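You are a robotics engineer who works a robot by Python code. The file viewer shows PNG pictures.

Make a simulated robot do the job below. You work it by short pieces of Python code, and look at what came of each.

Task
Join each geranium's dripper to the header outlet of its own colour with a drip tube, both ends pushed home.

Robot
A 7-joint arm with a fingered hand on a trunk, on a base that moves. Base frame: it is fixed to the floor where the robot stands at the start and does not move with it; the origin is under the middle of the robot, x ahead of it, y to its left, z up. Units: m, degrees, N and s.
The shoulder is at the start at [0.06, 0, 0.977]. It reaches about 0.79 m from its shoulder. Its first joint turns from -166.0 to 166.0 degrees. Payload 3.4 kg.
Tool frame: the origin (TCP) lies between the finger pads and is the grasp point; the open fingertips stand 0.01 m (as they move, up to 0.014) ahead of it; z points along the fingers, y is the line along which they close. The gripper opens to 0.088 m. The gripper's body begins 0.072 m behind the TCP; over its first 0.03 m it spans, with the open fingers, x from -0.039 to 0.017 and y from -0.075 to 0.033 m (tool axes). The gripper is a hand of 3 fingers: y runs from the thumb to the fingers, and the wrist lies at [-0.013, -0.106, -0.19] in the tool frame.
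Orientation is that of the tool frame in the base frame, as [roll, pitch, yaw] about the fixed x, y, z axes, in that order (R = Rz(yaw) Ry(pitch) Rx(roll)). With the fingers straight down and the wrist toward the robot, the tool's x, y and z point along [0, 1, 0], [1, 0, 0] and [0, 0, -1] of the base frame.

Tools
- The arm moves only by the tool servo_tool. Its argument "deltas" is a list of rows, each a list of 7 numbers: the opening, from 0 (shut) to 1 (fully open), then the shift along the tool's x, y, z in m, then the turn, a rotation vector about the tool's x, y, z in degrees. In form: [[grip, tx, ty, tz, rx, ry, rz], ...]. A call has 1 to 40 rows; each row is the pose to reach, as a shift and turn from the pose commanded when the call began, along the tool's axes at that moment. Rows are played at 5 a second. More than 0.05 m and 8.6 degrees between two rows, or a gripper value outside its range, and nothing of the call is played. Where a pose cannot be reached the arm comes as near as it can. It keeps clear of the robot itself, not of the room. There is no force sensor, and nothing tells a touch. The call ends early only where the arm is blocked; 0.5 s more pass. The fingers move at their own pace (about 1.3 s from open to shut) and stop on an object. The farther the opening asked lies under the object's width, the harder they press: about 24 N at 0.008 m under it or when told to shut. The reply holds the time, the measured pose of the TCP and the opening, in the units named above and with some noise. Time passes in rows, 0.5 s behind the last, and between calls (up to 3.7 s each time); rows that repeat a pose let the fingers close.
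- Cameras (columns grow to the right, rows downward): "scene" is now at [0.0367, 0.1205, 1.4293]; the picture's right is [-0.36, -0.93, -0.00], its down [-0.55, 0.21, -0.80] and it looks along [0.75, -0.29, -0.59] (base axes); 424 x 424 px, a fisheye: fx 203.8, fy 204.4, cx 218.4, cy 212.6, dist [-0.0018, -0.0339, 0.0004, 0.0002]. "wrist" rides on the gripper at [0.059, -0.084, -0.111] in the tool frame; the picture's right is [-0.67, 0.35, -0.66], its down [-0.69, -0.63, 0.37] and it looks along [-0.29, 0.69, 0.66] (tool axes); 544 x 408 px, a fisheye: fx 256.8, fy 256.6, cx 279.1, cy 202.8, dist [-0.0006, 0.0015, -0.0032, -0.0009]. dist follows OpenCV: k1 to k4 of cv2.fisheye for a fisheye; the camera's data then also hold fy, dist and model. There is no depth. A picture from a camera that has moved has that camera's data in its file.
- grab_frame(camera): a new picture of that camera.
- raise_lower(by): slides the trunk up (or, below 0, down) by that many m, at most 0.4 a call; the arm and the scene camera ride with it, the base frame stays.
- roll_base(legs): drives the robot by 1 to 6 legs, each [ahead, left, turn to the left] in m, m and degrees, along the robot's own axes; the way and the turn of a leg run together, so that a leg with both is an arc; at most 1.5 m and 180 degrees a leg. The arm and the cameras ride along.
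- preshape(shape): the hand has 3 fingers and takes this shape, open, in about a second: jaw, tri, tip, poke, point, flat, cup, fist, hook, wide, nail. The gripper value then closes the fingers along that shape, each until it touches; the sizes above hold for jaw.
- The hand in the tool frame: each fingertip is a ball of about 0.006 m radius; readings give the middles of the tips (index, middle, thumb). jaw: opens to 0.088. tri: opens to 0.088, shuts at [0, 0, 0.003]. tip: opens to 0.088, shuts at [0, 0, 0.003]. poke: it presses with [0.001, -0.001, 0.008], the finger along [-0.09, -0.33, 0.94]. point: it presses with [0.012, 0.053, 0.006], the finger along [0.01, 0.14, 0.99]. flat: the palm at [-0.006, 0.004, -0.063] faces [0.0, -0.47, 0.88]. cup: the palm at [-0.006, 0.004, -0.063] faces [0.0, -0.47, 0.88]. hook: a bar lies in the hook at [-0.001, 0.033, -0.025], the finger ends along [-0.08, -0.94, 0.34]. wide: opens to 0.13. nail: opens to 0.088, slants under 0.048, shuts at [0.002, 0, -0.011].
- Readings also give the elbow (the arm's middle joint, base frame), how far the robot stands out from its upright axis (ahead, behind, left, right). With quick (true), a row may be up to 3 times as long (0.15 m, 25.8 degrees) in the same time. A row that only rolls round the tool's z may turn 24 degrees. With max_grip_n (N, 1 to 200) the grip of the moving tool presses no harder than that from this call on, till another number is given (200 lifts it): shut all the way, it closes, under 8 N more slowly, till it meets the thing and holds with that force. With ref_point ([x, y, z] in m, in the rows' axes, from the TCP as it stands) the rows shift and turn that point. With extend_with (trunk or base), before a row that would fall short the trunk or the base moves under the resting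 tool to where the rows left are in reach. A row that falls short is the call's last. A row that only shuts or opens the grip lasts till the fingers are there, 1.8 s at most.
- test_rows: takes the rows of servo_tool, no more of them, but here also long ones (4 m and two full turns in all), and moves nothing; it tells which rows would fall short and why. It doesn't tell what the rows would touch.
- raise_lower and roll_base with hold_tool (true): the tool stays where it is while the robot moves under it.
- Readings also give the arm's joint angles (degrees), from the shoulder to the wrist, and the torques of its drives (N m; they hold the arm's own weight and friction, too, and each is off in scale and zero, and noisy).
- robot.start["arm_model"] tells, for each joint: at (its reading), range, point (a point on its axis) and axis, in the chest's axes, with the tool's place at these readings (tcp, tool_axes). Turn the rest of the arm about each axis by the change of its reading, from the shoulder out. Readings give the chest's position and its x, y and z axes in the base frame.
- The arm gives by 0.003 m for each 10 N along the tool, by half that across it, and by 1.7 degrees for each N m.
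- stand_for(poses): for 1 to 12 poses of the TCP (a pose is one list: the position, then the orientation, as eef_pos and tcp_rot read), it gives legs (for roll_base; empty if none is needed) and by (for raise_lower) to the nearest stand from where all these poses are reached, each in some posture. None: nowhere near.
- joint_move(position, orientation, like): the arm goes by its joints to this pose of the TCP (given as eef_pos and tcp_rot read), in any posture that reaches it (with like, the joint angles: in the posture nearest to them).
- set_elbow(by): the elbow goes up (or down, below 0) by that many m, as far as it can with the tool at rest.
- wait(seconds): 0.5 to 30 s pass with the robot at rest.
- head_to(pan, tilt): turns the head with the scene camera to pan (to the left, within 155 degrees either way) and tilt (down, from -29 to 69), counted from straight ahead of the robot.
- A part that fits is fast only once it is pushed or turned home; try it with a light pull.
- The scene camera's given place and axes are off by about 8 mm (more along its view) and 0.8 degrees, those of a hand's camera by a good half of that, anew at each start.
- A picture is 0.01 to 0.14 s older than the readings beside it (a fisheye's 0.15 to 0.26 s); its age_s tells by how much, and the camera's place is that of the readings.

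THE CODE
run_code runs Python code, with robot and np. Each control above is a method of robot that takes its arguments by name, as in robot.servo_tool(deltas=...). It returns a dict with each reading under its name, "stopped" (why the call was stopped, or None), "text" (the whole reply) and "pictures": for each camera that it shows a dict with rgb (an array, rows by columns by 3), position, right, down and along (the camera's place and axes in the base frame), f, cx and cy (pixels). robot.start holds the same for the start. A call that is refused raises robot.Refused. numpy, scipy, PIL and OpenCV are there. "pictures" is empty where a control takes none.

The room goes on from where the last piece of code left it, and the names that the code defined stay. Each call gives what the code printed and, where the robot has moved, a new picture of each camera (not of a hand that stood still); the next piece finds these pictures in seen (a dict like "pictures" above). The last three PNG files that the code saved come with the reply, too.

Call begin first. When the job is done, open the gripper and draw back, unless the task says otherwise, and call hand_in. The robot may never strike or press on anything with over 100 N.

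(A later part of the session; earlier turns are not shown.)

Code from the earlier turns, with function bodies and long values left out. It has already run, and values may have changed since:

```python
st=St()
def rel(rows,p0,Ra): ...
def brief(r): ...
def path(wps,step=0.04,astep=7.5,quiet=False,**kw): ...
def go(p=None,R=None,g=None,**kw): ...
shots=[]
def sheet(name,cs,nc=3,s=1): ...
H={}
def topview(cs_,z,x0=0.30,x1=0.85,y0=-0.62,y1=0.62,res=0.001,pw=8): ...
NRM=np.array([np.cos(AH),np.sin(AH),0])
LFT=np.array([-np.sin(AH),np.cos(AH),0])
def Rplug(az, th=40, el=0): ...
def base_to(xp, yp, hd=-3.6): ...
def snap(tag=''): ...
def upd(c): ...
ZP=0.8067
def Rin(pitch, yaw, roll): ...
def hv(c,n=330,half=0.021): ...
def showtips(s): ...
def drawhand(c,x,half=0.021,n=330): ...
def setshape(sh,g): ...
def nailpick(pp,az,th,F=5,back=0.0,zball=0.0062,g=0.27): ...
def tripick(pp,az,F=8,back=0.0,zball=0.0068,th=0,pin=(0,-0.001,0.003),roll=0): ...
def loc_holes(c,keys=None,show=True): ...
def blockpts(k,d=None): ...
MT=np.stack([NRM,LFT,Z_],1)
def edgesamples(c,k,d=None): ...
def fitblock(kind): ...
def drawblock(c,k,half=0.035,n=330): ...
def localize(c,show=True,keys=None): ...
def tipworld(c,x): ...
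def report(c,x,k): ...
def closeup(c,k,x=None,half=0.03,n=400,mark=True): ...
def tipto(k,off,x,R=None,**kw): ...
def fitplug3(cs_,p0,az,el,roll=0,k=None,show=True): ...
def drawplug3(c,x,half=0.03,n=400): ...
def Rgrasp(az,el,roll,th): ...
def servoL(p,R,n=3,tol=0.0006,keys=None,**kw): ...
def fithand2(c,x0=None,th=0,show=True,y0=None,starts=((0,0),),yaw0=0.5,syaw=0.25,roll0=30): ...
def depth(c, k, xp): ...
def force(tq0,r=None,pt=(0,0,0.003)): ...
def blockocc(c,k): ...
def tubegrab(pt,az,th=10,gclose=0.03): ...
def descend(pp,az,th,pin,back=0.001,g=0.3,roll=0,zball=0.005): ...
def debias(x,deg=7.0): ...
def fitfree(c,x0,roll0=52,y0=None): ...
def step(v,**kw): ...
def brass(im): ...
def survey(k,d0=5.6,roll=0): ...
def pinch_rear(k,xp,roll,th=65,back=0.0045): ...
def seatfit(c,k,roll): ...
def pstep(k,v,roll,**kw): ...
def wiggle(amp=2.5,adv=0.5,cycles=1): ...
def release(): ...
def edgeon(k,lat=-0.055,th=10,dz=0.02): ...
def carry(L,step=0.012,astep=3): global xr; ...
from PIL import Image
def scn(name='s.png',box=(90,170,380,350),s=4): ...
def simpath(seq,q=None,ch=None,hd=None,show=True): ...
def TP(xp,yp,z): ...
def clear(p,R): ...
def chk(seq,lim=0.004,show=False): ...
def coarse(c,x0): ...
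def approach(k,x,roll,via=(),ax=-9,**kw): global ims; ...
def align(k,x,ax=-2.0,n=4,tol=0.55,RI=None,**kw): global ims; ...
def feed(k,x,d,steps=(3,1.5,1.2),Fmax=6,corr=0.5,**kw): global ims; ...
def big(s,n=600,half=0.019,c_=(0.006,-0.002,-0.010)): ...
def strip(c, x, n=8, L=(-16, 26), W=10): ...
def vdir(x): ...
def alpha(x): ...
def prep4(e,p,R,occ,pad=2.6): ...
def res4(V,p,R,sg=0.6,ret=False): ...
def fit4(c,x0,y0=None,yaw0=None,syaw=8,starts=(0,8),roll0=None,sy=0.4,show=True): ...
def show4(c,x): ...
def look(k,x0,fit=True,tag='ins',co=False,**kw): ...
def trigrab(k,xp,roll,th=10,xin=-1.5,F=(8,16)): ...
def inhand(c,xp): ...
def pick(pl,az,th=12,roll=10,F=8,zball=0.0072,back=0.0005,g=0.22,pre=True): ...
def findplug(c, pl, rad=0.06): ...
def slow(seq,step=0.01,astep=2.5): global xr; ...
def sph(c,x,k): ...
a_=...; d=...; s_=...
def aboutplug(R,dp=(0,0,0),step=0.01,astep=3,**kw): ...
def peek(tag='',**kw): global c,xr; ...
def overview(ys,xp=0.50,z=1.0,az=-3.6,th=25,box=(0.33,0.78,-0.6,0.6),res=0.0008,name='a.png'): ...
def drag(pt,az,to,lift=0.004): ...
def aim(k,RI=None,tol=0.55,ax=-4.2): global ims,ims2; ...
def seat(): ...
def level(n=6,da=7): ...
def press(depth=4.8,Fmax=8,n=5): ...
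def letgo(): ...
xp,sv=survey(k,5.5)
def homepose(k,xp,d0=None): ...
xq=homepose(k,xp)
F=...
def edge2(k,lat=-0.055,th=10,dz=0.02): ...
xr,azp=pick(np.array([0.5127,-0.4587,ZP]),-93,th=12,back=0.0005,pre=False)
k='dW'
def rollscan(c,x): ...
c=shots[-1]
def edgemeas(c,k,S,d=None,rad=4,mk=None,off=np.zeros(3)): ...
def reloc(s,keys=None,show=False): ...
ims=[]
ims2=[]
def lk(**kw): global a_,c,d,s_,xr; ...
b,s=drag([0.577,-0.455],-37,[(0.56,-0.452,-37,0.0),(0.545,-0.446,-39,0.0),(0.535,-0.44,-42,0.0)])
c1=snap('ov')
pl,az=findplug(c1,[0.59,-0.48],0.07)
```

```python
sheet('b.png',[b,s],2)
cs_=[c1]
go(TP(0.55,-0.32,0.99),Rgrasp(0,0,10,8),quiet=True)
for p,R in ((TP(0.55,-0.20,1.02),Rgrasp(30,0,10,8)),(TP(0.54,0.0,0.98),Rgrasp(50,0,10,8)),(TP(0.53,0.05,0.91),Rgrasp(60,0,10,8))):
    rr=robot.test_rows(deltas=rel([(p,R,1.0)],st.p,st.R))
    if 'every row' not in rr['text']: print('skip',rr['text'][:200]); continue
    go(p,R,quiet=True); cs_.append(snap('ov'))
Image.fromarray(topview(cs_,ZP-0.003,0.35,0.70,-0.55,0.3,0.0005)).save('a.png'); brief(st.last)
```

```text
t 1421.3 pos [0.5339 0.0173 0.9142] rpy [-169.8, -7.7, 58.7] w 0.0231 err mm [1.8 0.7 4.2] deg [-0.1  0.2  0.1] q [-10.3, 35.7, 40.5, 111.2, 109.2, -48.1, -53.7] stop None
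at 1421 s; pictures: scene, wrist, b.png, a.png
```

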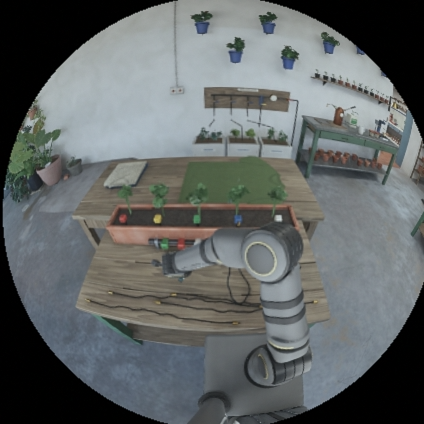

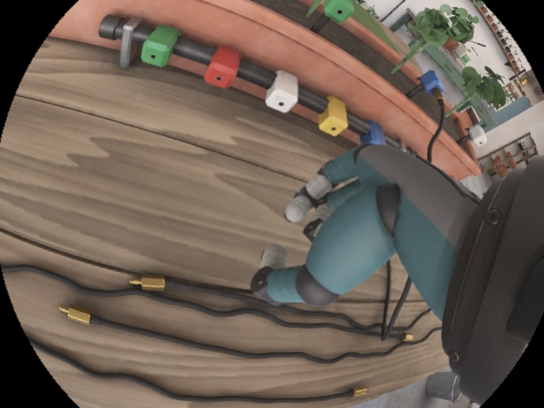

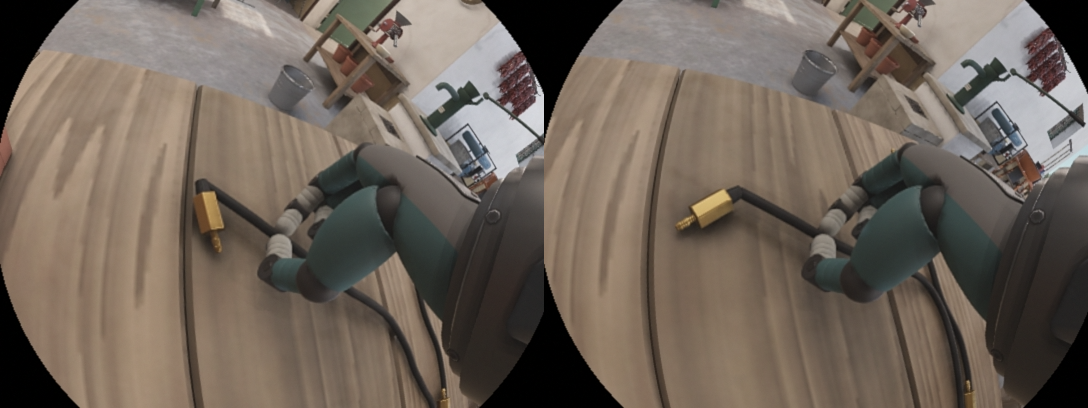

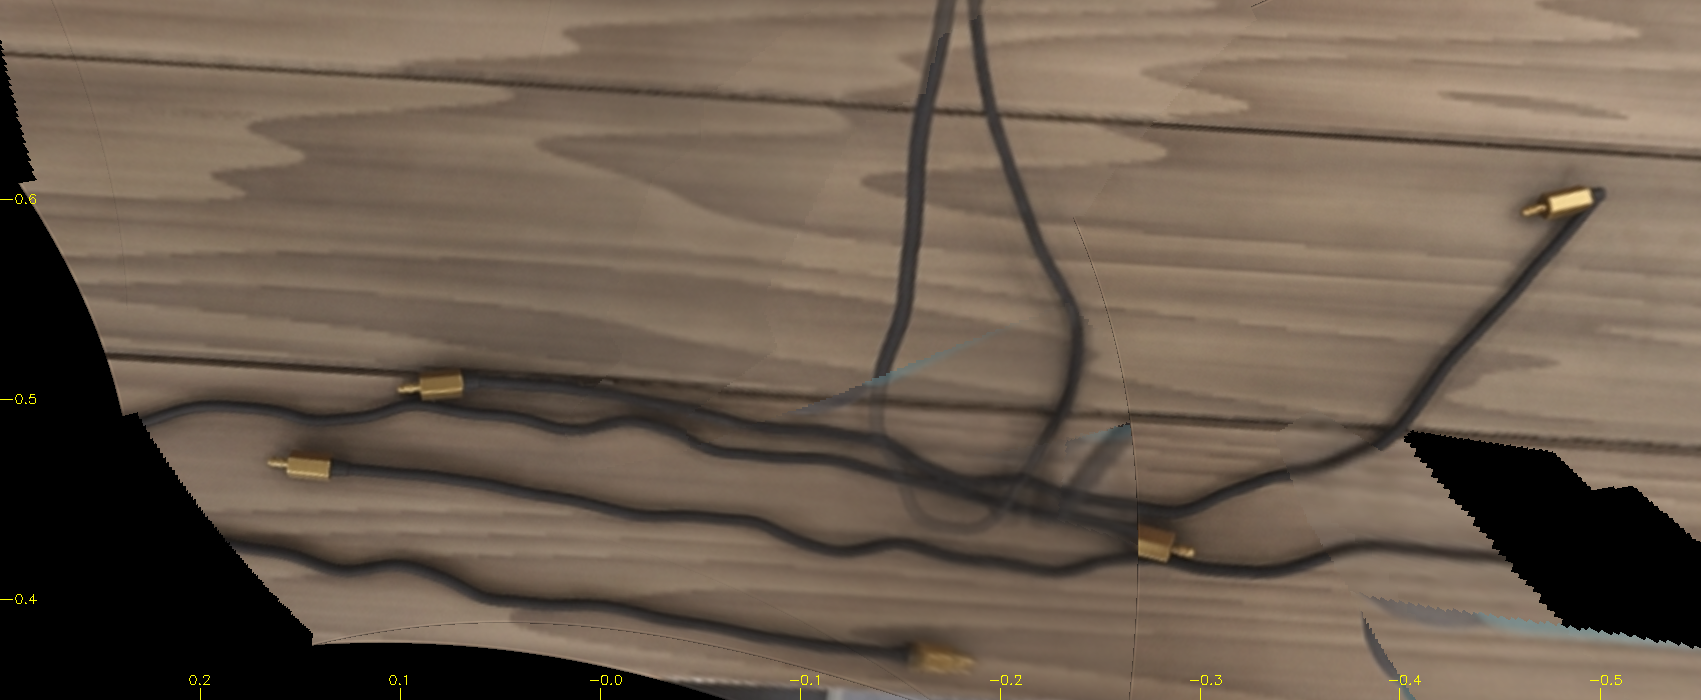

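```python
def tubegrab(pt,az,th=10,g=0.22):
    pt=np.r_[pt[:2],ZP]
    descend(pt,az,th,[0.002,0,-0.0115],back=0,g=g,zball=0.0062)
    path([(st.p,st.R,0.0)]*2,max_grip_n=4,quiet=True); a=snap('grip'); showtips(a)
    go(st.p+[0,0,0.008],step=0.004,quiet=True); b=snap('lift'); showtips(b); return b
def drag(pt,az,to,lift=0.004,g=0.22):
    p_=np.r_[pt[:2],0.85]; chk([(p_,Rgrasp(az,0,0,10))]); go(p_,Rgrasp(az,0,0,10),g,quiet=True)
    b=tubegrab(pt,az,g=g)
    for q in to:
        go([q[0],q[1],0.802+(q[3] if len(q)>3 else lift)],Rgrasp(q[2],0,0,10),step=0.008,astep=3,quiet=True)
    s=snap('drag'); showtips(s)
    go([st.p[0],st.p[1],0.800],quiet=True); go(g=0.25,max_grip_n=200,quiet=True); go(st.p+[0,0,0.04],quiet=True); return b,s
o=simpath([([0.506,0.022,0.85],Rgrasp(85,0,0,10)),([0.506,0.022,0.80],Rgrasp(85,0,0,10)),([0.56,0.13,0.80],Rgrasp(75,0,0,10))])
b,s=drag([0.507,0.022],85,[(0.525,0.06,80,0.003),(0.555,0.125,72,0.003)],g=0.13)
sheet('b.png',[b,s],2); sc=scn(box=(60,170,350,350))
```

```text
[0.506 0.022 0.85 ] margin 22.2 err mm 0.1 [-18.  40.  31. 125.  63. -39. -28.]
[0.506 0.022 0.8  ] margin 24.0 err mm 0.0 [-19.  51.  28. 121.  54. -43. -21.]
[0.56 0.13 0.8 ] margin 33.7 err mm 0.0 [-32.  65.  30.  86.  83. -49. -43.]
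  servo err [ 0.9 -0.9  0.4] [ 0.04 -0.44  0.29] read [ 1.4 -1.3 -0.4]
  servo err [-1.  -0.5 -3.4] [ 0.04  0.13 -0.12] read [ 0.1  0.4 -3.3]
down w 0.0126 tool [[2.3, 11.9, -10.5], [-6.7, -3.8, -38.5], [2.0, -13.9, -11.4]] wz [8.5, 34.6, 9.4]
   lag [-0.4  0.9  3.3] F [ 1.   0.1 -2.3]
grip w 0.0 tool [[2.8, 3.9, -9.9], [-6.9, -2.8, -46.4], [1.5, -10.7, -11.0]] wz [8.1, 42.4, 9.0]
lift w 0.0 tool [[2.8, 3.9, -9.9], [-6.9, -2.8, -46.4], [1.9, -9.9, -10.8]] wz [13.9, 48.2, 14.7]
drag w 0.0 tool [[2.8, 3.9, -9.9], [-6.9, -2.8, -46.4], [1.9, -9.9, -10.8]] wz [20.2, 54.5, 20.9]
at 1438 s; pictures: scene, wrist, b.png, s.png
```

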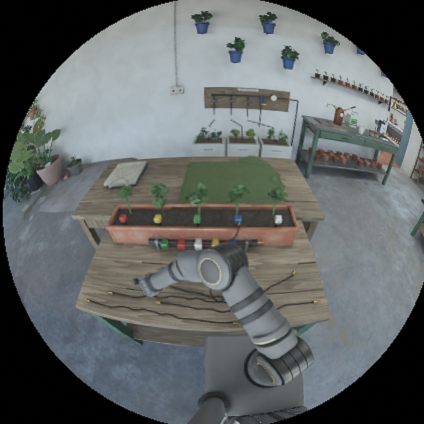

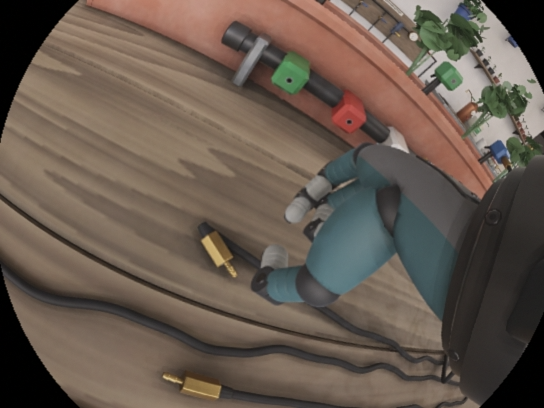

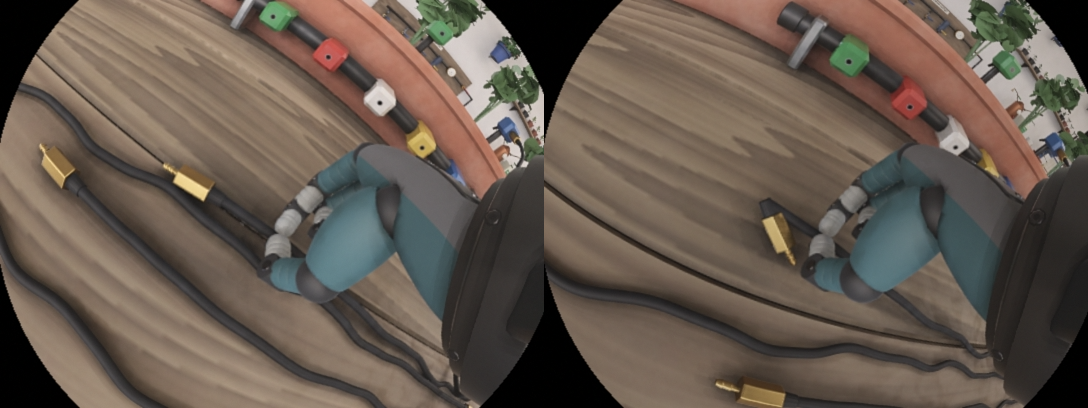

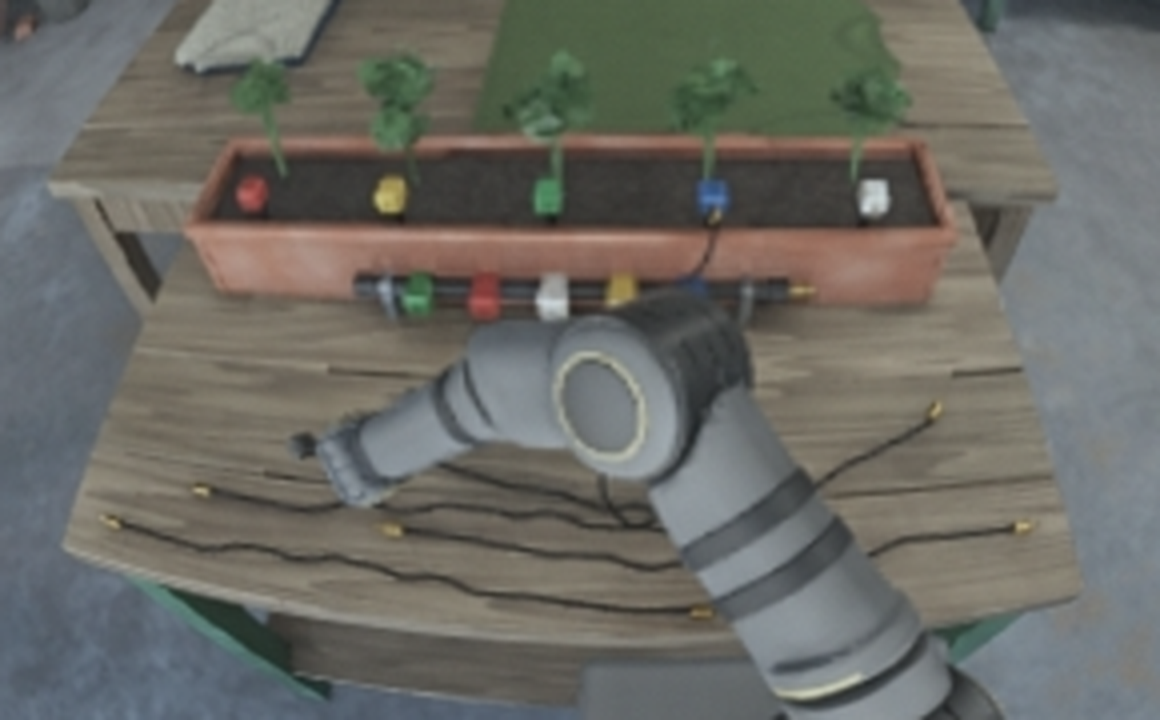

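```python
go(TP(0.54,0.05,1.02),Rgrasp(30,0,10,10),quiet=True); go(TP(0.56,-0.30,1.02),Rgrasp(-20,0,10,10),quiet=True)
go(TP(0.55,-0.33,0.88),Rgrasp(-40,0,10,10),quiet=True); c1=snap('ov')
Image.fromarray(topview([c1],ZP-0.003,0.40,0.78,-0.6,-0.2,0.0005)).save('a.png')
pl,az=findplug(c1,[0.585,-0.41],0.07); print(clear(pl-[0,0,0.012],Rgrasp(az,0,10,12))); brief(st.last)
```

```text
[([0.575, -0.451], -38, 408)]
(np.float64(0.0683510687010226), 'cam/planter')
t 1444.4 pos [ 0.5286 -0.3652  0.8847] rpy [-170.2, -9.7, -41.8] w 0.0215 err mm [ 0.4 -1.3  4.7] deg [-0.2  0.3 -0.1] q [21.9, 34.3, 20.7, 112.7, 131.1, -56.3, -16.6] stop None
at 1444 s; pictures: scene, wrist, a.png
```

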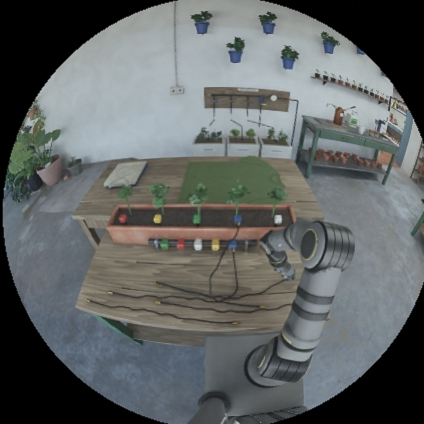

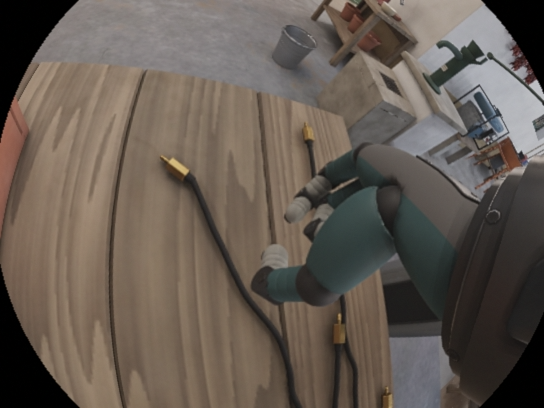

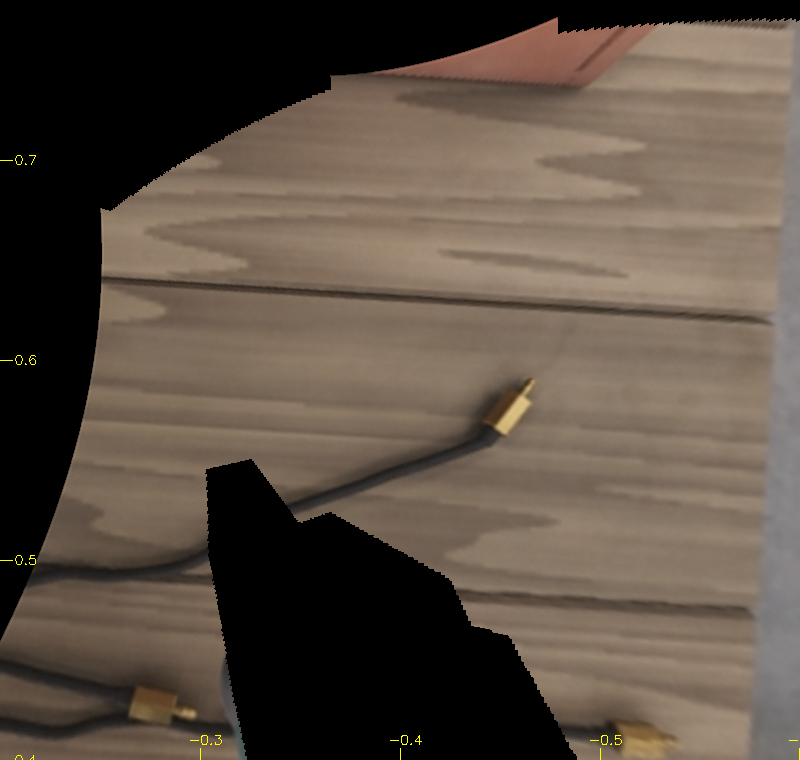

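```python
xr,azp=pick(pl,az,th=12,back=0.001,zball=0.0064)
c=shots[-1]; st.roll0=rollscan(c,xr); xr[5]=st.roll0; xr=fit4(c,xr,yaw0=0,syaw=4)
```

```text
plug [ 574.4 -451.   806.7  -38.2]
  servo err [1.8 0.4 1.3] [-0.1   0.31 -0.32] read [1.  0.8 2. ]
  servo err [-0.4 -0.4 -1.4] [ 0.39 -0.18  0.12] read [-0.4  1.5 -0. ]
down w 0.0195 tool [[1.7, 15.6, -11.3], [-7.0, -2.9, -39.2], [0.9, -15.7, -11.3]] wz [5.0, 33.1, 10.1]
   lag [-0.4  0.1  1.4] F [ 1.3  0.4 -5.2]
grip w 0.0086 tool [[2.9, 8.1, -11.2], [-7.0, -1.2, -49.1], [2.4, -12.1, -12.4]] wz [6.8, 42.8, 11.3]
lift w 0.0084 tool [[2.3, 8.9, -11.4], [-6.7, -3.3, -47.5], [2.4, -12.1, -12.4]] wz [9.2, 44.2, 13.9]
lift w 0.0084 tool [[2.3, 8.9, -11.4], [-6.7, -3.3, -47.5], [2.4, -12.1, -12.4]] wz [29.6, 64.6, 34.2]
  580 lift c [ 3.2 -1.4 -7.3] pitch,yaw,roll [11.8  2.9 43.5] alpha 10.7 cost 64.6
rollscan [57.  68.8 77.9 75.1 64.3 64.8]
  580 lift c [ 2.8 -1.3 -6.8] pitch,yaw,roll [11.2  1.2 59.3] alpha 12.3 cost 58.7
at 1456 s; pictures: scene, wrist, a.png
```

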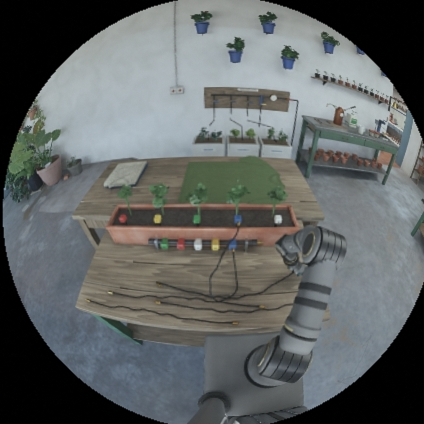

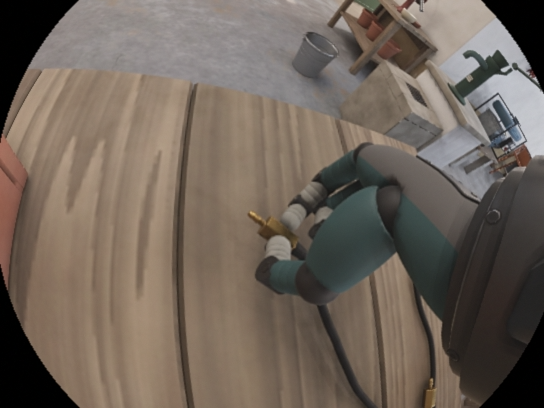

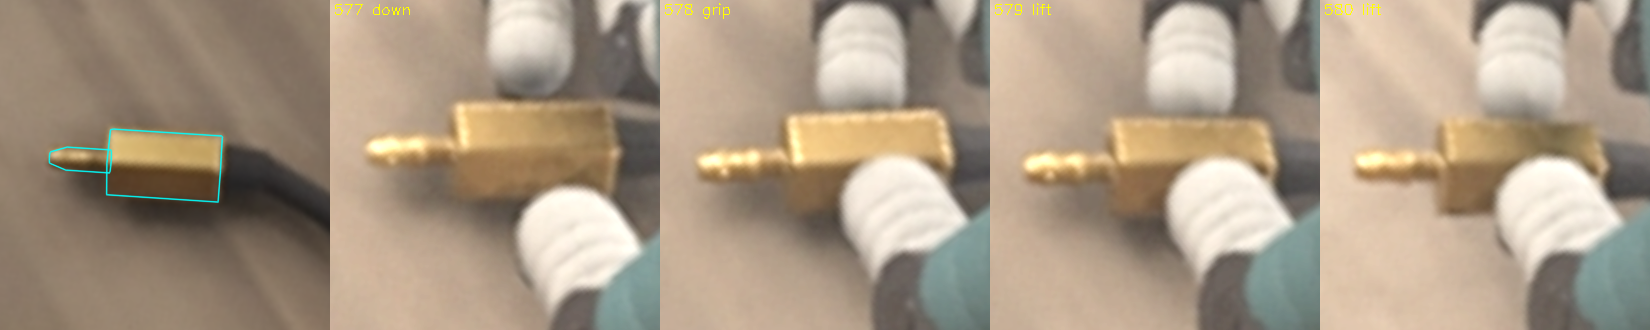

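```python
def slow(seq,step=0.01,astep=2.5,fit=True):
    global xr
    chk(seq)
    for p,R in seq:
        go(p,R,step=step,astep=astep,quiet=True); c=snap('carry'); ims.append(hv(c))
        assert c['tips'][0,1]-c['tips'][2,1]>0.0135,'grip empty'
        if fit:
            xr=fit4(c,coarse(c,xr),yaw0=0,syaw=5,starts=(0,)); a=(st.R@Rin(*xr[3:])[:,0])@MT; print('    w',c['w'],'az,el',np.degrees([np.arctan2(a[1],a[0]),np.arcsin(a[2])]).round(0))
    return True
ims=[]; k='dW'; st.yaw0=0; st.tq0=None
slow([(np.array([0.625,-0.485,0.86]),Rgrasp(-25,0,8,12)),(np.array([0.665,-0.46,0.905]),Rgrasp(-12,0,4,10)),(TP(0.725,-0.34,0.957),Rgrasp(-3.6,0,0,4))])
sheet('b.png',ims,5); ims=[];ims2=[]; st.roll0=xr[5]; st.corr=np.array([0.3,0.3,-0.3])
ok=aim(k,tol=0.65) and seat(); print(ok)
sheet('a.png',ims,4); sheet('c.png',ims2[-2:],2)
```

```text
581 carry c [ 2.6 -1.6 -6.5] pitch,yaw,roll [ 8.8 -1.5 59. ] alpha 15.9 cost 49.9
    w 0.0074 az,el [-20.   3.]
  582 carry c [ 3.  -1.9 -6.9] pitch,yaw,roll [ 8.6 -0.6 60.7] alpha 15.4 cost 77.1
    w 0.0074 az,el [-8.  1.]
  583 carry c [ 3.  -2.1 -7. ] pitch,yaw,roll [ 4.  -0.  59.4] alpha 18.7 cost 74.1
    w 0.0071 az,el [0. 0.]
  584 ins c [ 2.9 -2.1 -6.9] pitch,yaw,roll [ 3.8 -0.  59.4] alpha 18.8 cost 73.2
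 tip-hole (ax,left,up) [-18.   -1.3  -0.5] plug az,el [-0.2  0.2]
   sphere [-20.   -1.3  -0.5] w 0.0071 F [ 0.  0. -0.]
  585 ins c [ 2.9 -2.  -6.5] pitch,yaw,roll [ 7.3  2.9 59.9] alpha 14.2 cost 75.0
 tip-hole (ax,left,up) [-8.2 -1.4 -1.8] plug az,el [-3.1 -3.3]
   sphere [-10.2  -1.3  -1.7] w 0.0065 F [-0.5  0.3  0.2]
  586 ins c [ 2.9 -2.  -6.5] pitch,yaw,roll [ 7.5  3.6 58.2] alpha 13.6 cost 70.6
 tip-hole (ax,left,up) [-2.7  0.9 -0.8] plug az,el [-3.9 -3.4]
   sphere [-4.7  1.  -0.7] w 0.0064 F [-0.5  0.4  0.4]
  587 ins c [ 2.9 -2.  -6.5] pitch,yaw,roll [ 7.4  3.3 59.3] alpha 13.8 cost 73.2
 tip-hole (ax,left,up) [-2.4  0.3 -0.1] plug az,el [-3.6 -3.4]
   sphere [-4.4  0.4 -0. ] w 0.0062 F [-0.3  0.3  0.3]
  588 ins c [ 2.2 -2.1 -6.6] pitch,yaw,roll [ 7.7 -0.7 60.2] alpha 16.4 cost 70.9
 tip-hole (ax,left,up) [-0.8  1.3  0.1] plug az,el [ 0.4 -3.6]
   sphere [-2.8  1.3  0.3] w 0.0062 F [-0.2  0.1  0.2]
  589 ins c [ 2.3 -2.  -6.6] pitch,yaw,roll [ 7.   2.8 60.5] alpha 14.8 cost 67.8
 tip-hole (ax,left,up) [1.1 0.3 0.4] plug az,el [-2.5 -3. ]
   sphere [-0.9  0.4  0.5] w 0.0062 F [ 0.6  0.5 -0.1]
True
at 1472 s; pictures: scene, wrist, b.png, a.png, c.png
```

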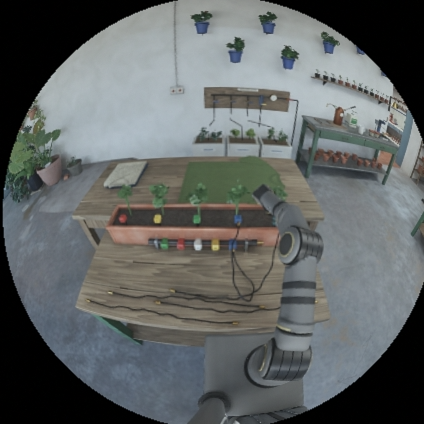

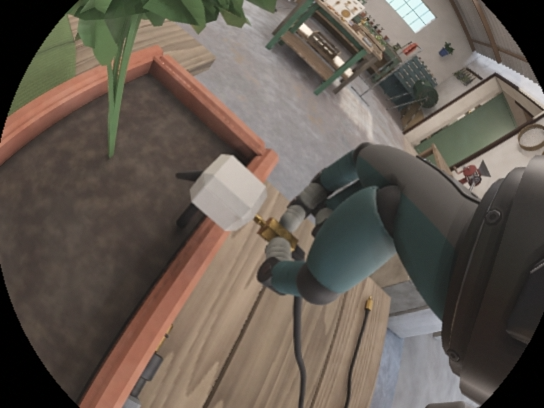

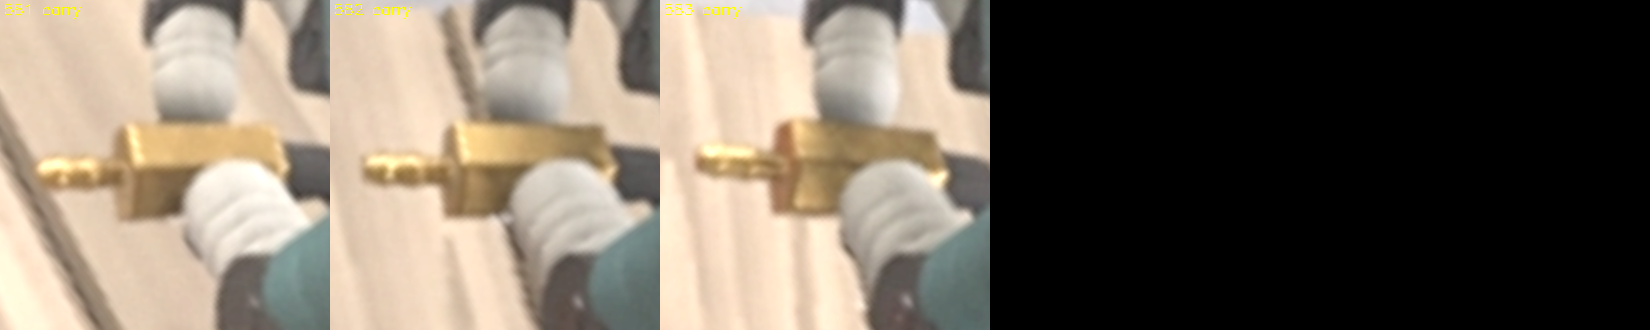

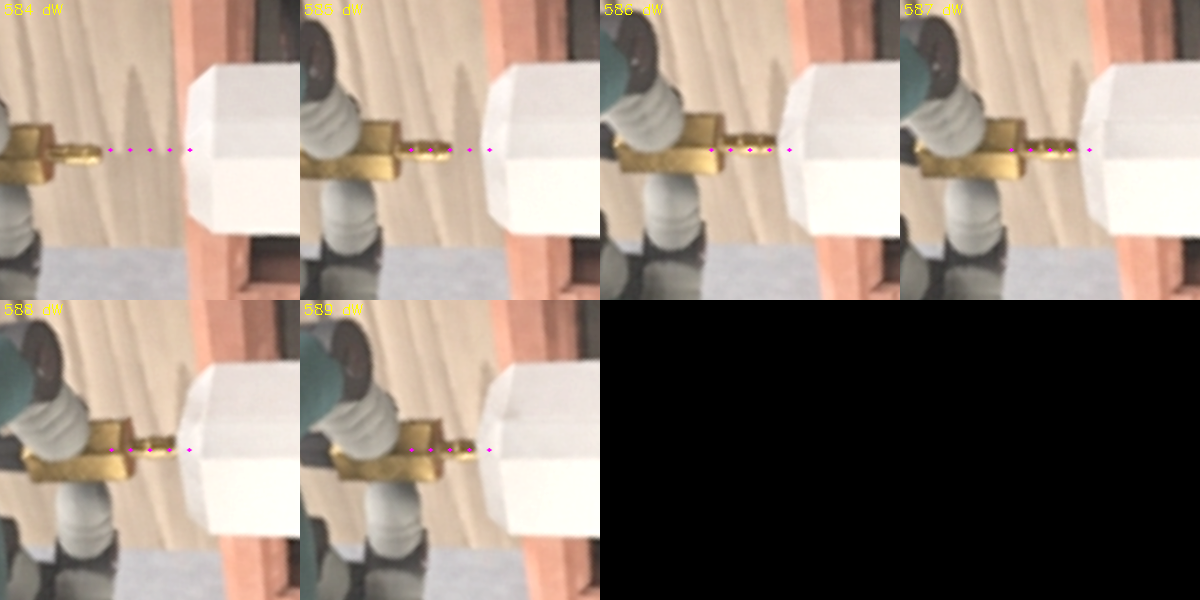

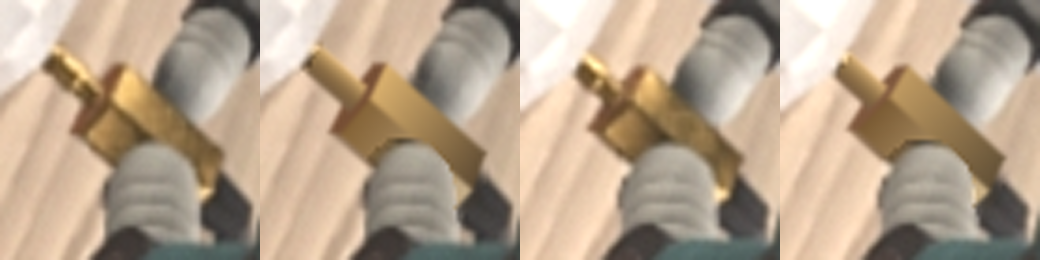

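```python
ims=[];ims2=[]; st.Fg=8
ok=press(depth=5.2,Fmax=8,n=9); print(ok)
sheet('a.png',ims,5)
```

```text
590 ins c [ 1.8 -1.8 -6.4] pitch,yaw,roll [ 7.3  1.3 60.1] alpha 15.6 cost 58.8
 tip-hole (ax,left,up) [ 2.   0.1 -0.1] plug az,el [-1.1 -3.2]
   sphere [0.  0.2 0. ] w 0.0065 F [ 2.5  0.1 -0.2]
  591 ins c [ 1.6 -2.3 -7.1] pitch,yaw,roll [ 7.2 -0.2 60.1] alpha 16.8 cost 64.8
 tip-hole (ax,left,up) [3.1 0.7 0.6] plug az,el [ 0.5 -3.1]
   sphere [1.1 0.7 0.7] w 0.0065 F [ 3.1 -0.3 -0.2]
  592 ins c [ 2.3 -1.5 -6.6] pitch,yaw,roll [ 4.7 -5.8 61.4] alpha 21.8 cost 49.6
 tip-hole (ax,left,up) [3.6 0.6 0.5] plug az,el [ 5.9 -0.9]
   sphere [1.6 0.4 0.5] w 0.0047 F [5.3 2.6 1.3]
  593 ins c [ 1.5 -1.7 -6.8] pitch,yaw,roll [ 7.1 -1.2 60.4] alpha 17.4 cost 49.3
 tip-hole (ax,left,up) [3.7 0.6 0.6] plug az,el [ 1.3 -3.1]
   sphere [1.7 0.6 0.7] w 0.0051 F [ 4.9  1.8 -0. ]
  594 ins c [ 1.5 -1.7 -6.8] pitch,yaw,roll [ 7.1 -1.3 59.6] alpha 17.5 cost 50.2
 tip-hole (ax,left,up) [5.  0.7 0.4] plug az,el [ 1.3 -3.1]
   sphere [3.  0.7 0.5] w 0.0052 F [7.1 2.  0. ]
  595 ins c [ 1.1 -2.7 -7.9] pitch,yaw,roll [ 8.4  4.5 59.5] alpha 13.2 cost 53.5
 tip-hole (ax,left,up) [5.5 1.1 1.1] plug az,el [-4.4 -4.4]
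   sphere [3.5 1.2 1.2] w 0.0052 F [ 6.6 -0.2 -1.7]
True
at 1479 s; pictures: scene, wrist, a.png
```

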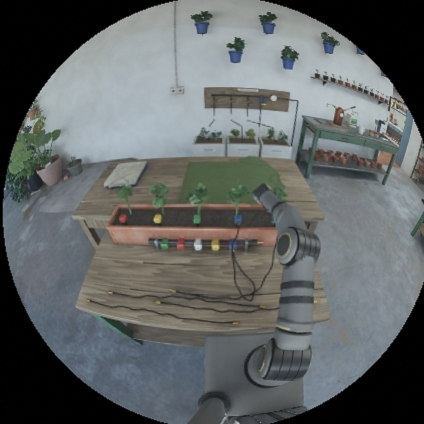

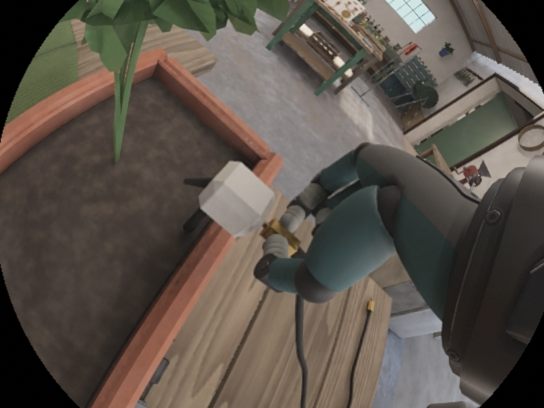

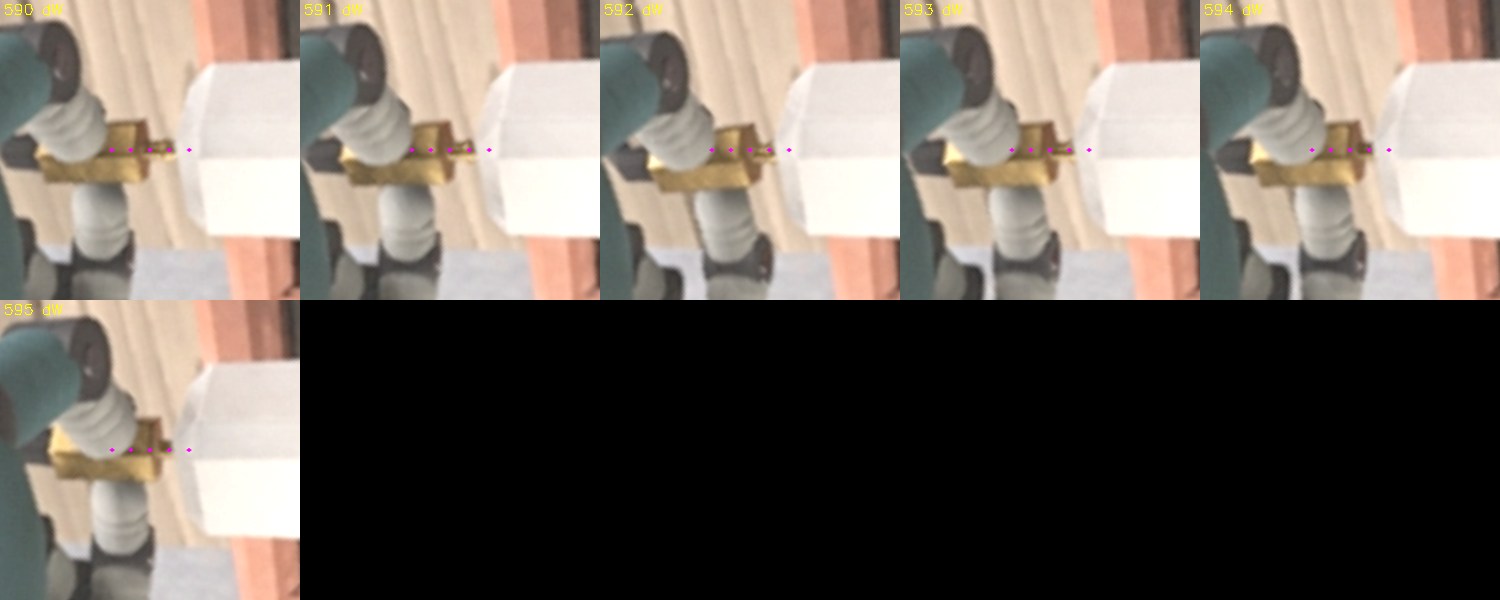

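```python
def survey(k,d0=5.6,roll=0):
    n1=len(shots); seq=((H[k]-0.055*NRM+0.02*LFT+[0,0,0.03],Rplug(-3.6,22)),(H[k]-0.05*NRM-0.055*LFT+[0,0,0.035],Rplug(-3.6,20))); chk(seq,0.0)
    for p,R in seq:
        go(p,R,quiet=True); c=snap(); localize(c,False); upd(c)
    xp=fitplug3(shots[n1:],H[k]+(d0-21)/1e3*NRM,-3.6,0,roll=roll,k=k)
    return xp,shots[n1:]
def regrip(k,wroll,roll=None):
    global xp,xq,F,s,ims
    xp,sv=survey(k,5.3,wroll); ims+=[closeup(s,k,n=300) for s in sv]
    xq=homepose(k,xp); e=(xq[:3]/1e3-H[k])@MT*1e3; print('centre',e.round(1)); assert -18.5<e[0]<-13.5
    xq[5]=wroll; roll=(wroll+30+15)%60-15 if roll is None else roll
    p_=H[k]-0.06*NRM+[0,0,0.05]; Rg=Rgrasp(-3.6,0,roll,65); chk([(p_,Rgrasp(-3.6,0,roll/2,45)),(H[k]-0.012*NRM,Rg)],0.0,True)
    go(p_,Rgrasp(-3.6,0,roll/2,45),quiet=True); setshape('tip',0.25)
    s0,a=pinch_rear(k,xq,roll); ims+=[closeup(s0,k,n=300),closeup(a,k,n=300)]
    for i in range(7):
        F,s=pstep(k,[2,0,0],xq[5])
        if F[0]>13.5: break
ims=[]; letgo(); regrip(k,0.0)
sheet('a.png',ims,5); brief(st.last)
```

```text
plug [ 727.4 -384.1  968.3   -9.7   -5.5    3.5]
  tip-hole [ 4.  -1.6 -3.7] rel az -6.1
centre [-16.8   0.6  -1.7]
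clearance 37.4 thumb/dW
  servo err [-0.8 -0.5  0. ] [ 0.46 -0.04 -0.1 ]
  servo err [-0.5  0.1 -0.7] [-0.07  0.07 -0.07]
  servo err [-0.2  0.7 -0.2] [-0.17  0.01  0.35]
grip w 0.0109 tool [[1.0, 9.2, 3.2], [-6.7, -1.7, -50.2], [0.0, -10.4, 2.3]] wz [163.2, 182.1, 172.5]
grip w 0.0091 tool [[1.0, 7.8, 3.1], [-6.7, -1.7, -50.2], [0.4, -10.3, 2.3]] wz [163.8, 182.1, 172.7]
F [ 0.9 -0.7 -0.1]
604 [2, 0, 0] depth,yaw [ 4.5 -2.6] moved [0.5 0.1 0.3] F [ 4.4 -0.2 -0.1] [[1.0, 7.8, 3.1], [-0.2, -8.7, 1.8]]
605 [2, 0, 0] depth,yaw [ 4.5 -2.7] moved [0.9 0.  0.1] F [ 7.2 -0.2 -0.2] [[1.0, 7.8, 3.1], [-0.2, -8.7, 1.8]]
606 [2, 0, 0] depth,yaw [ 3.2 -2.6] moved [ 0.8 -0.2 -0.5] F [11.1 -0.4 -0.2] [[1.0, 7.8, 3.1], [-0.8, -9.0, 0.9]]
607 [2, 0, 0] depth,yaw [ 5.4 -2.3] moved [2.4 0.  0.9] F [13.   0.5  1.2] [[0.8, 8.5, 2.8], [0.9, -9.4, 1.0]]
608 [2, 0, 0] depth,yaw [ 4.9 -1.7] moved [ 1.7 -0.2  0.7] F [16.4 -0.6 -0.2] [[0.7, 7.9, 3.0], [-0.4, -9.4, 1.8]]
t 1504.5 pos [ 0.7228 -0.3859  0.9685] rpy [-126.5, -51.7, -49.9] w 0.0091 err mm [-8.  -2.1  5.3] deg [0.1 0.2 0.2] q [27.4, 37.6, 21.5, 108.3, 48.7, -27.9, 56.4] stop None
at 1505 s; pictures: scene, wrist, a.png
```

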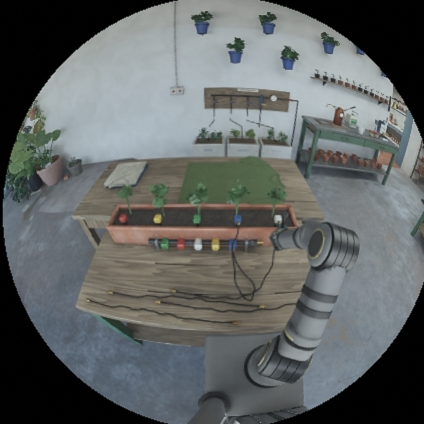

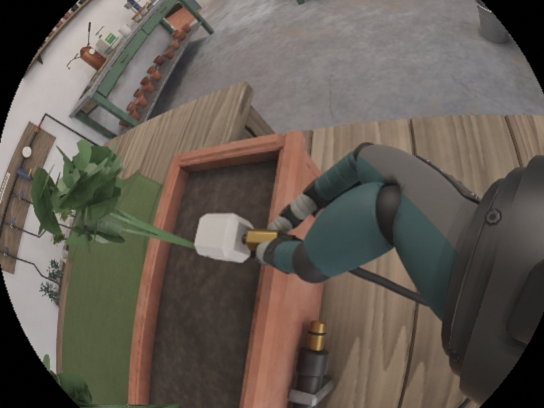

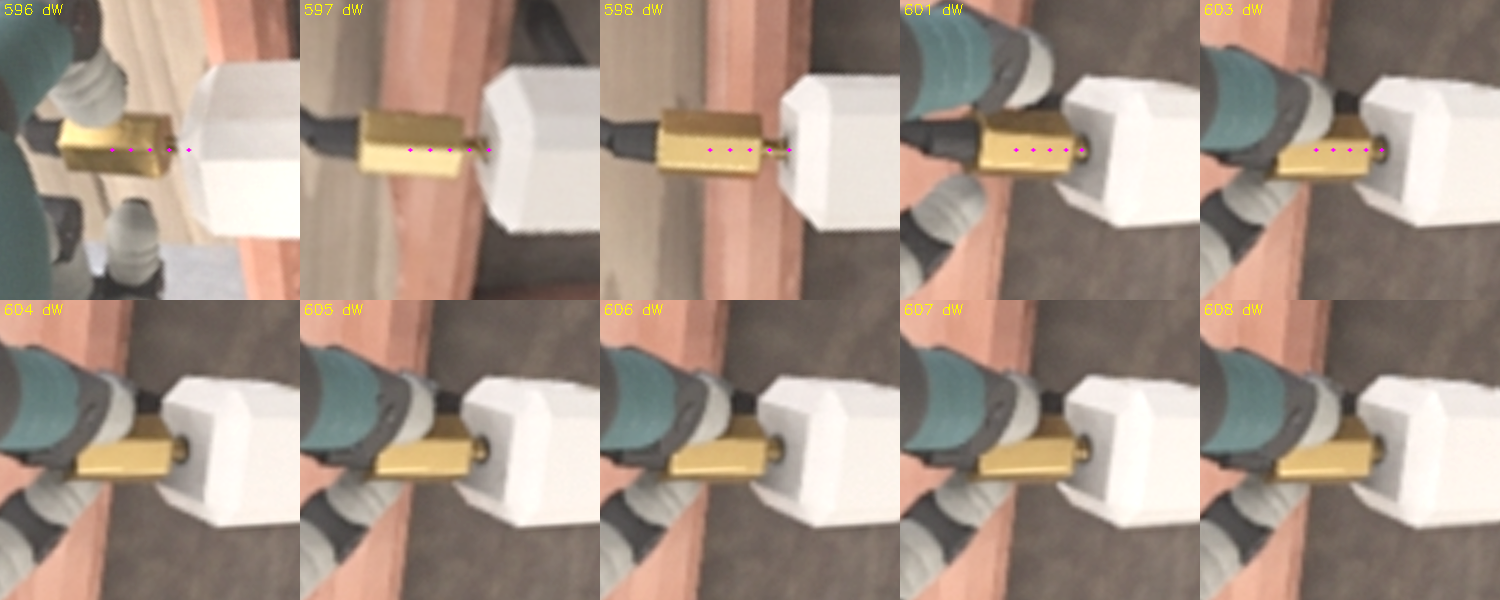

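```python
def drive(n=10):
    global F,s
    still=0; last=s[0]
    for i in range(n):
        wiggle(2.5 if s[0]<10.2 else 2.0,float(np.clip((16.8-F[0])*0.45,-0.5,1.8))); F,s=pstep(k,[0,0,0],xq[5])
        still=still+1 if (s[0]>9.8 and s[0]-last<0.35 and F[0]>14.5) else 0; last=s[0]
        if still>=2: return True
    return False
ims=[]
if drive():
    release(); go(H[k]-0.06*NRM-0.03*LFT+[0,0,0.04],Rgrasp(-3.6,0,0,30),quiet=True)
    c,im=edge2(k); Image.fromarray(im).save('b.png')
sheet('a.png',ims,5)
```

```text
609 [0, 0, 0] depth,yaw [ 9.8 -1.3] moved [ 6.1 -0.3  0.3] F [10.6 -1.2 -0.3] [[0.7, 7.9, 3.0], [0.9, -10.0, 2.1]]
610 [0, 0, 0] depth,yaw [11.  -1.6] moved [7.5 0.3 0.7] F [11.4 -0.5 -0.3] [[0.7, 7.9, 3.0], [1.1, -8.9, 1.4]]
611 [0, 0, 0] depth,yaw [11.1 -0.7] moved [ 7.8 -0.1  1.1] F [12.5 -1.2 -0.2] [[1.2, 8.3, 2.3], [1.2, -9.4, 0.9]]
612 [0, 0, 0] depth,yaw [11.9 -0.2] moved [ 9.  -0.   2.7] F [16.9 -1.6 -0.5] [[1.2, 8.3, 2.3], [0.7, -10.2, 1.1]]
613 [0, 0, 0] depth,yaw [11.8 -0.6] moved [ 9.6 -0.   2.5] F [15.8 -0.7 -1.9] [[1.2, 8.3, 2.3], [-1.2, -9.7, 0.6]]
614 [0, 0, 0] depth,yaw [10.6 -0.5] moved [ 9.3 -0.3  1.6] F [15.7 -0.3  0.3] [[1.2, 8.3, 2.3], [-1.2, -9.7, 0.6]]
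cam ax mm 1.2 dist 0.142
at 1532 s; pictures: scene, wrist, b.png, a.png
```

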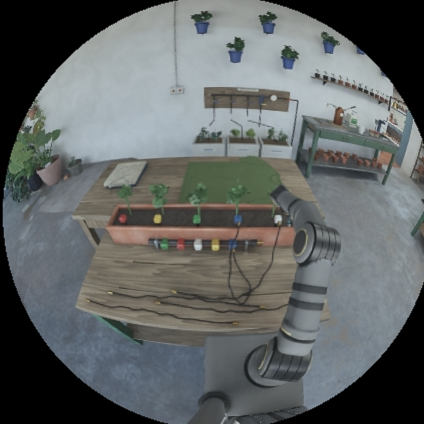

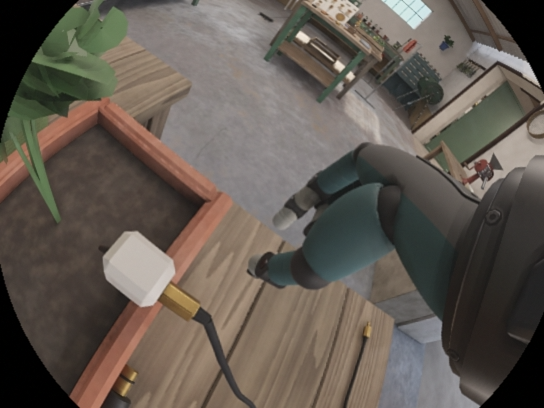

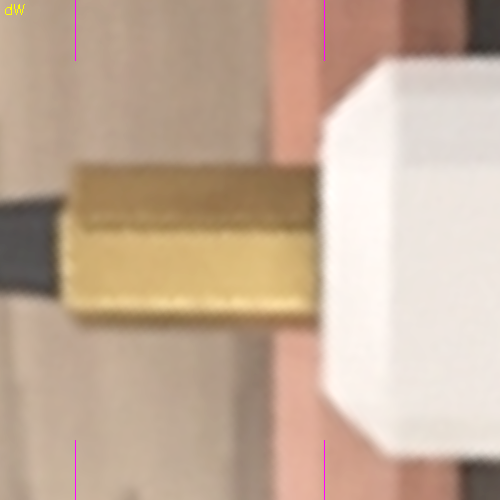

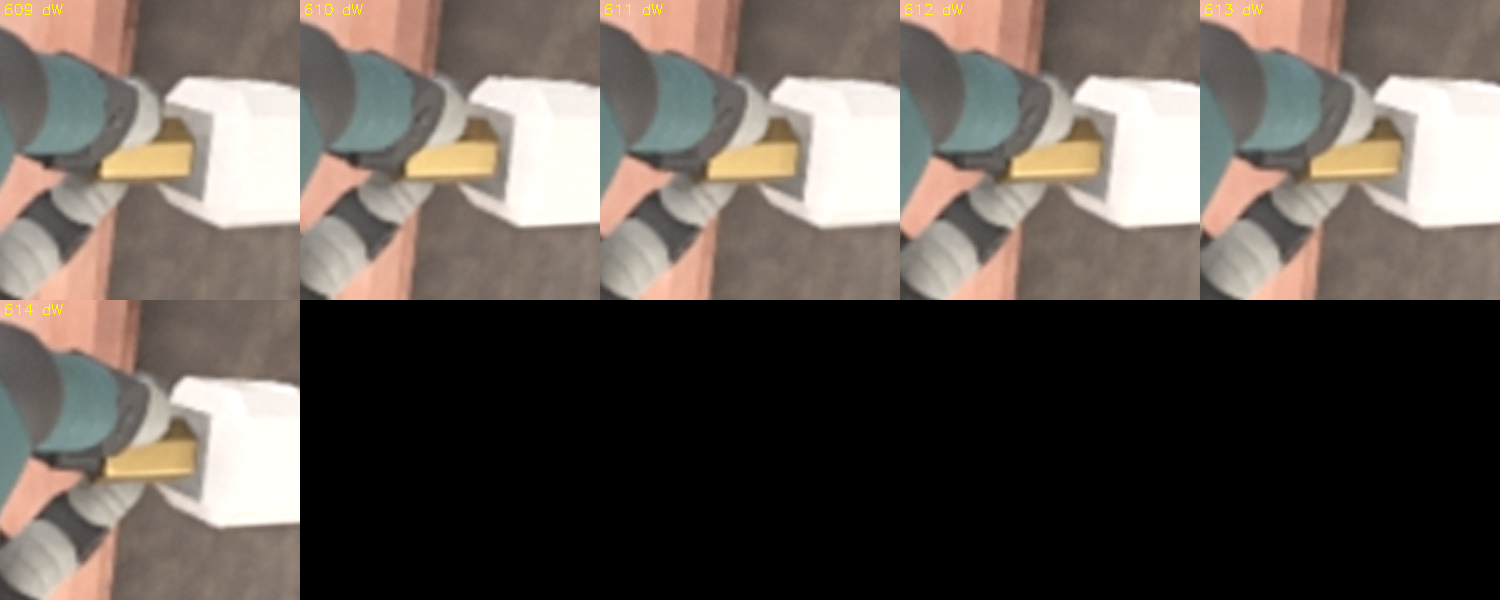

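```python
go(TP(0.62,-0.33,1.05),Rgrasp(-3.6,0,5,12),quiet=True); setshape('nail',0.25)
go(TP(0.56,-0.25,1.05),Rgrasp(20,0,10,10),quiet=True)
base_to(0.125,0.03); st.dp=np.zeros(3); st.dR=np.eye(3); st.corr=np.zeros(3)
go(TP(0.55,0.05,0.90),Rgrasp(60,0,10,10),quiet=True); c1=snap('ov'); brief(st.last)
Image.fromarray(topview([c1],ZP-0.003,0.38,0.75,-0.15,0.35,0.0005)).save('a.png'); sc=scn()
pl,az=findplug(c1,[0.53,0.08],0.09)
```

```text
base [0.1282, 0.0259, -3.1] table frame 0.1263207521286952 0.033898636869950205 None chest [0.1255, 0.0251, 1.1185]
t 1542.4 pos [0.5525 0.0169 0.9031] rpy [-169.9, -10.2, 58.1] w 0.0217 err mm [0.4 1.5 3.1] deg [ 0.3 -0.2 -0.2] q [15.0, 16.2, 16.5, 136.0, 90.3, -9.0, -61.7] stop None
[([0.522, 0.076], 67, 473), ([0.468, 0.144], 87, 437)]
at 1542 s; pictures: scene, wrist, a.png, s.png
```

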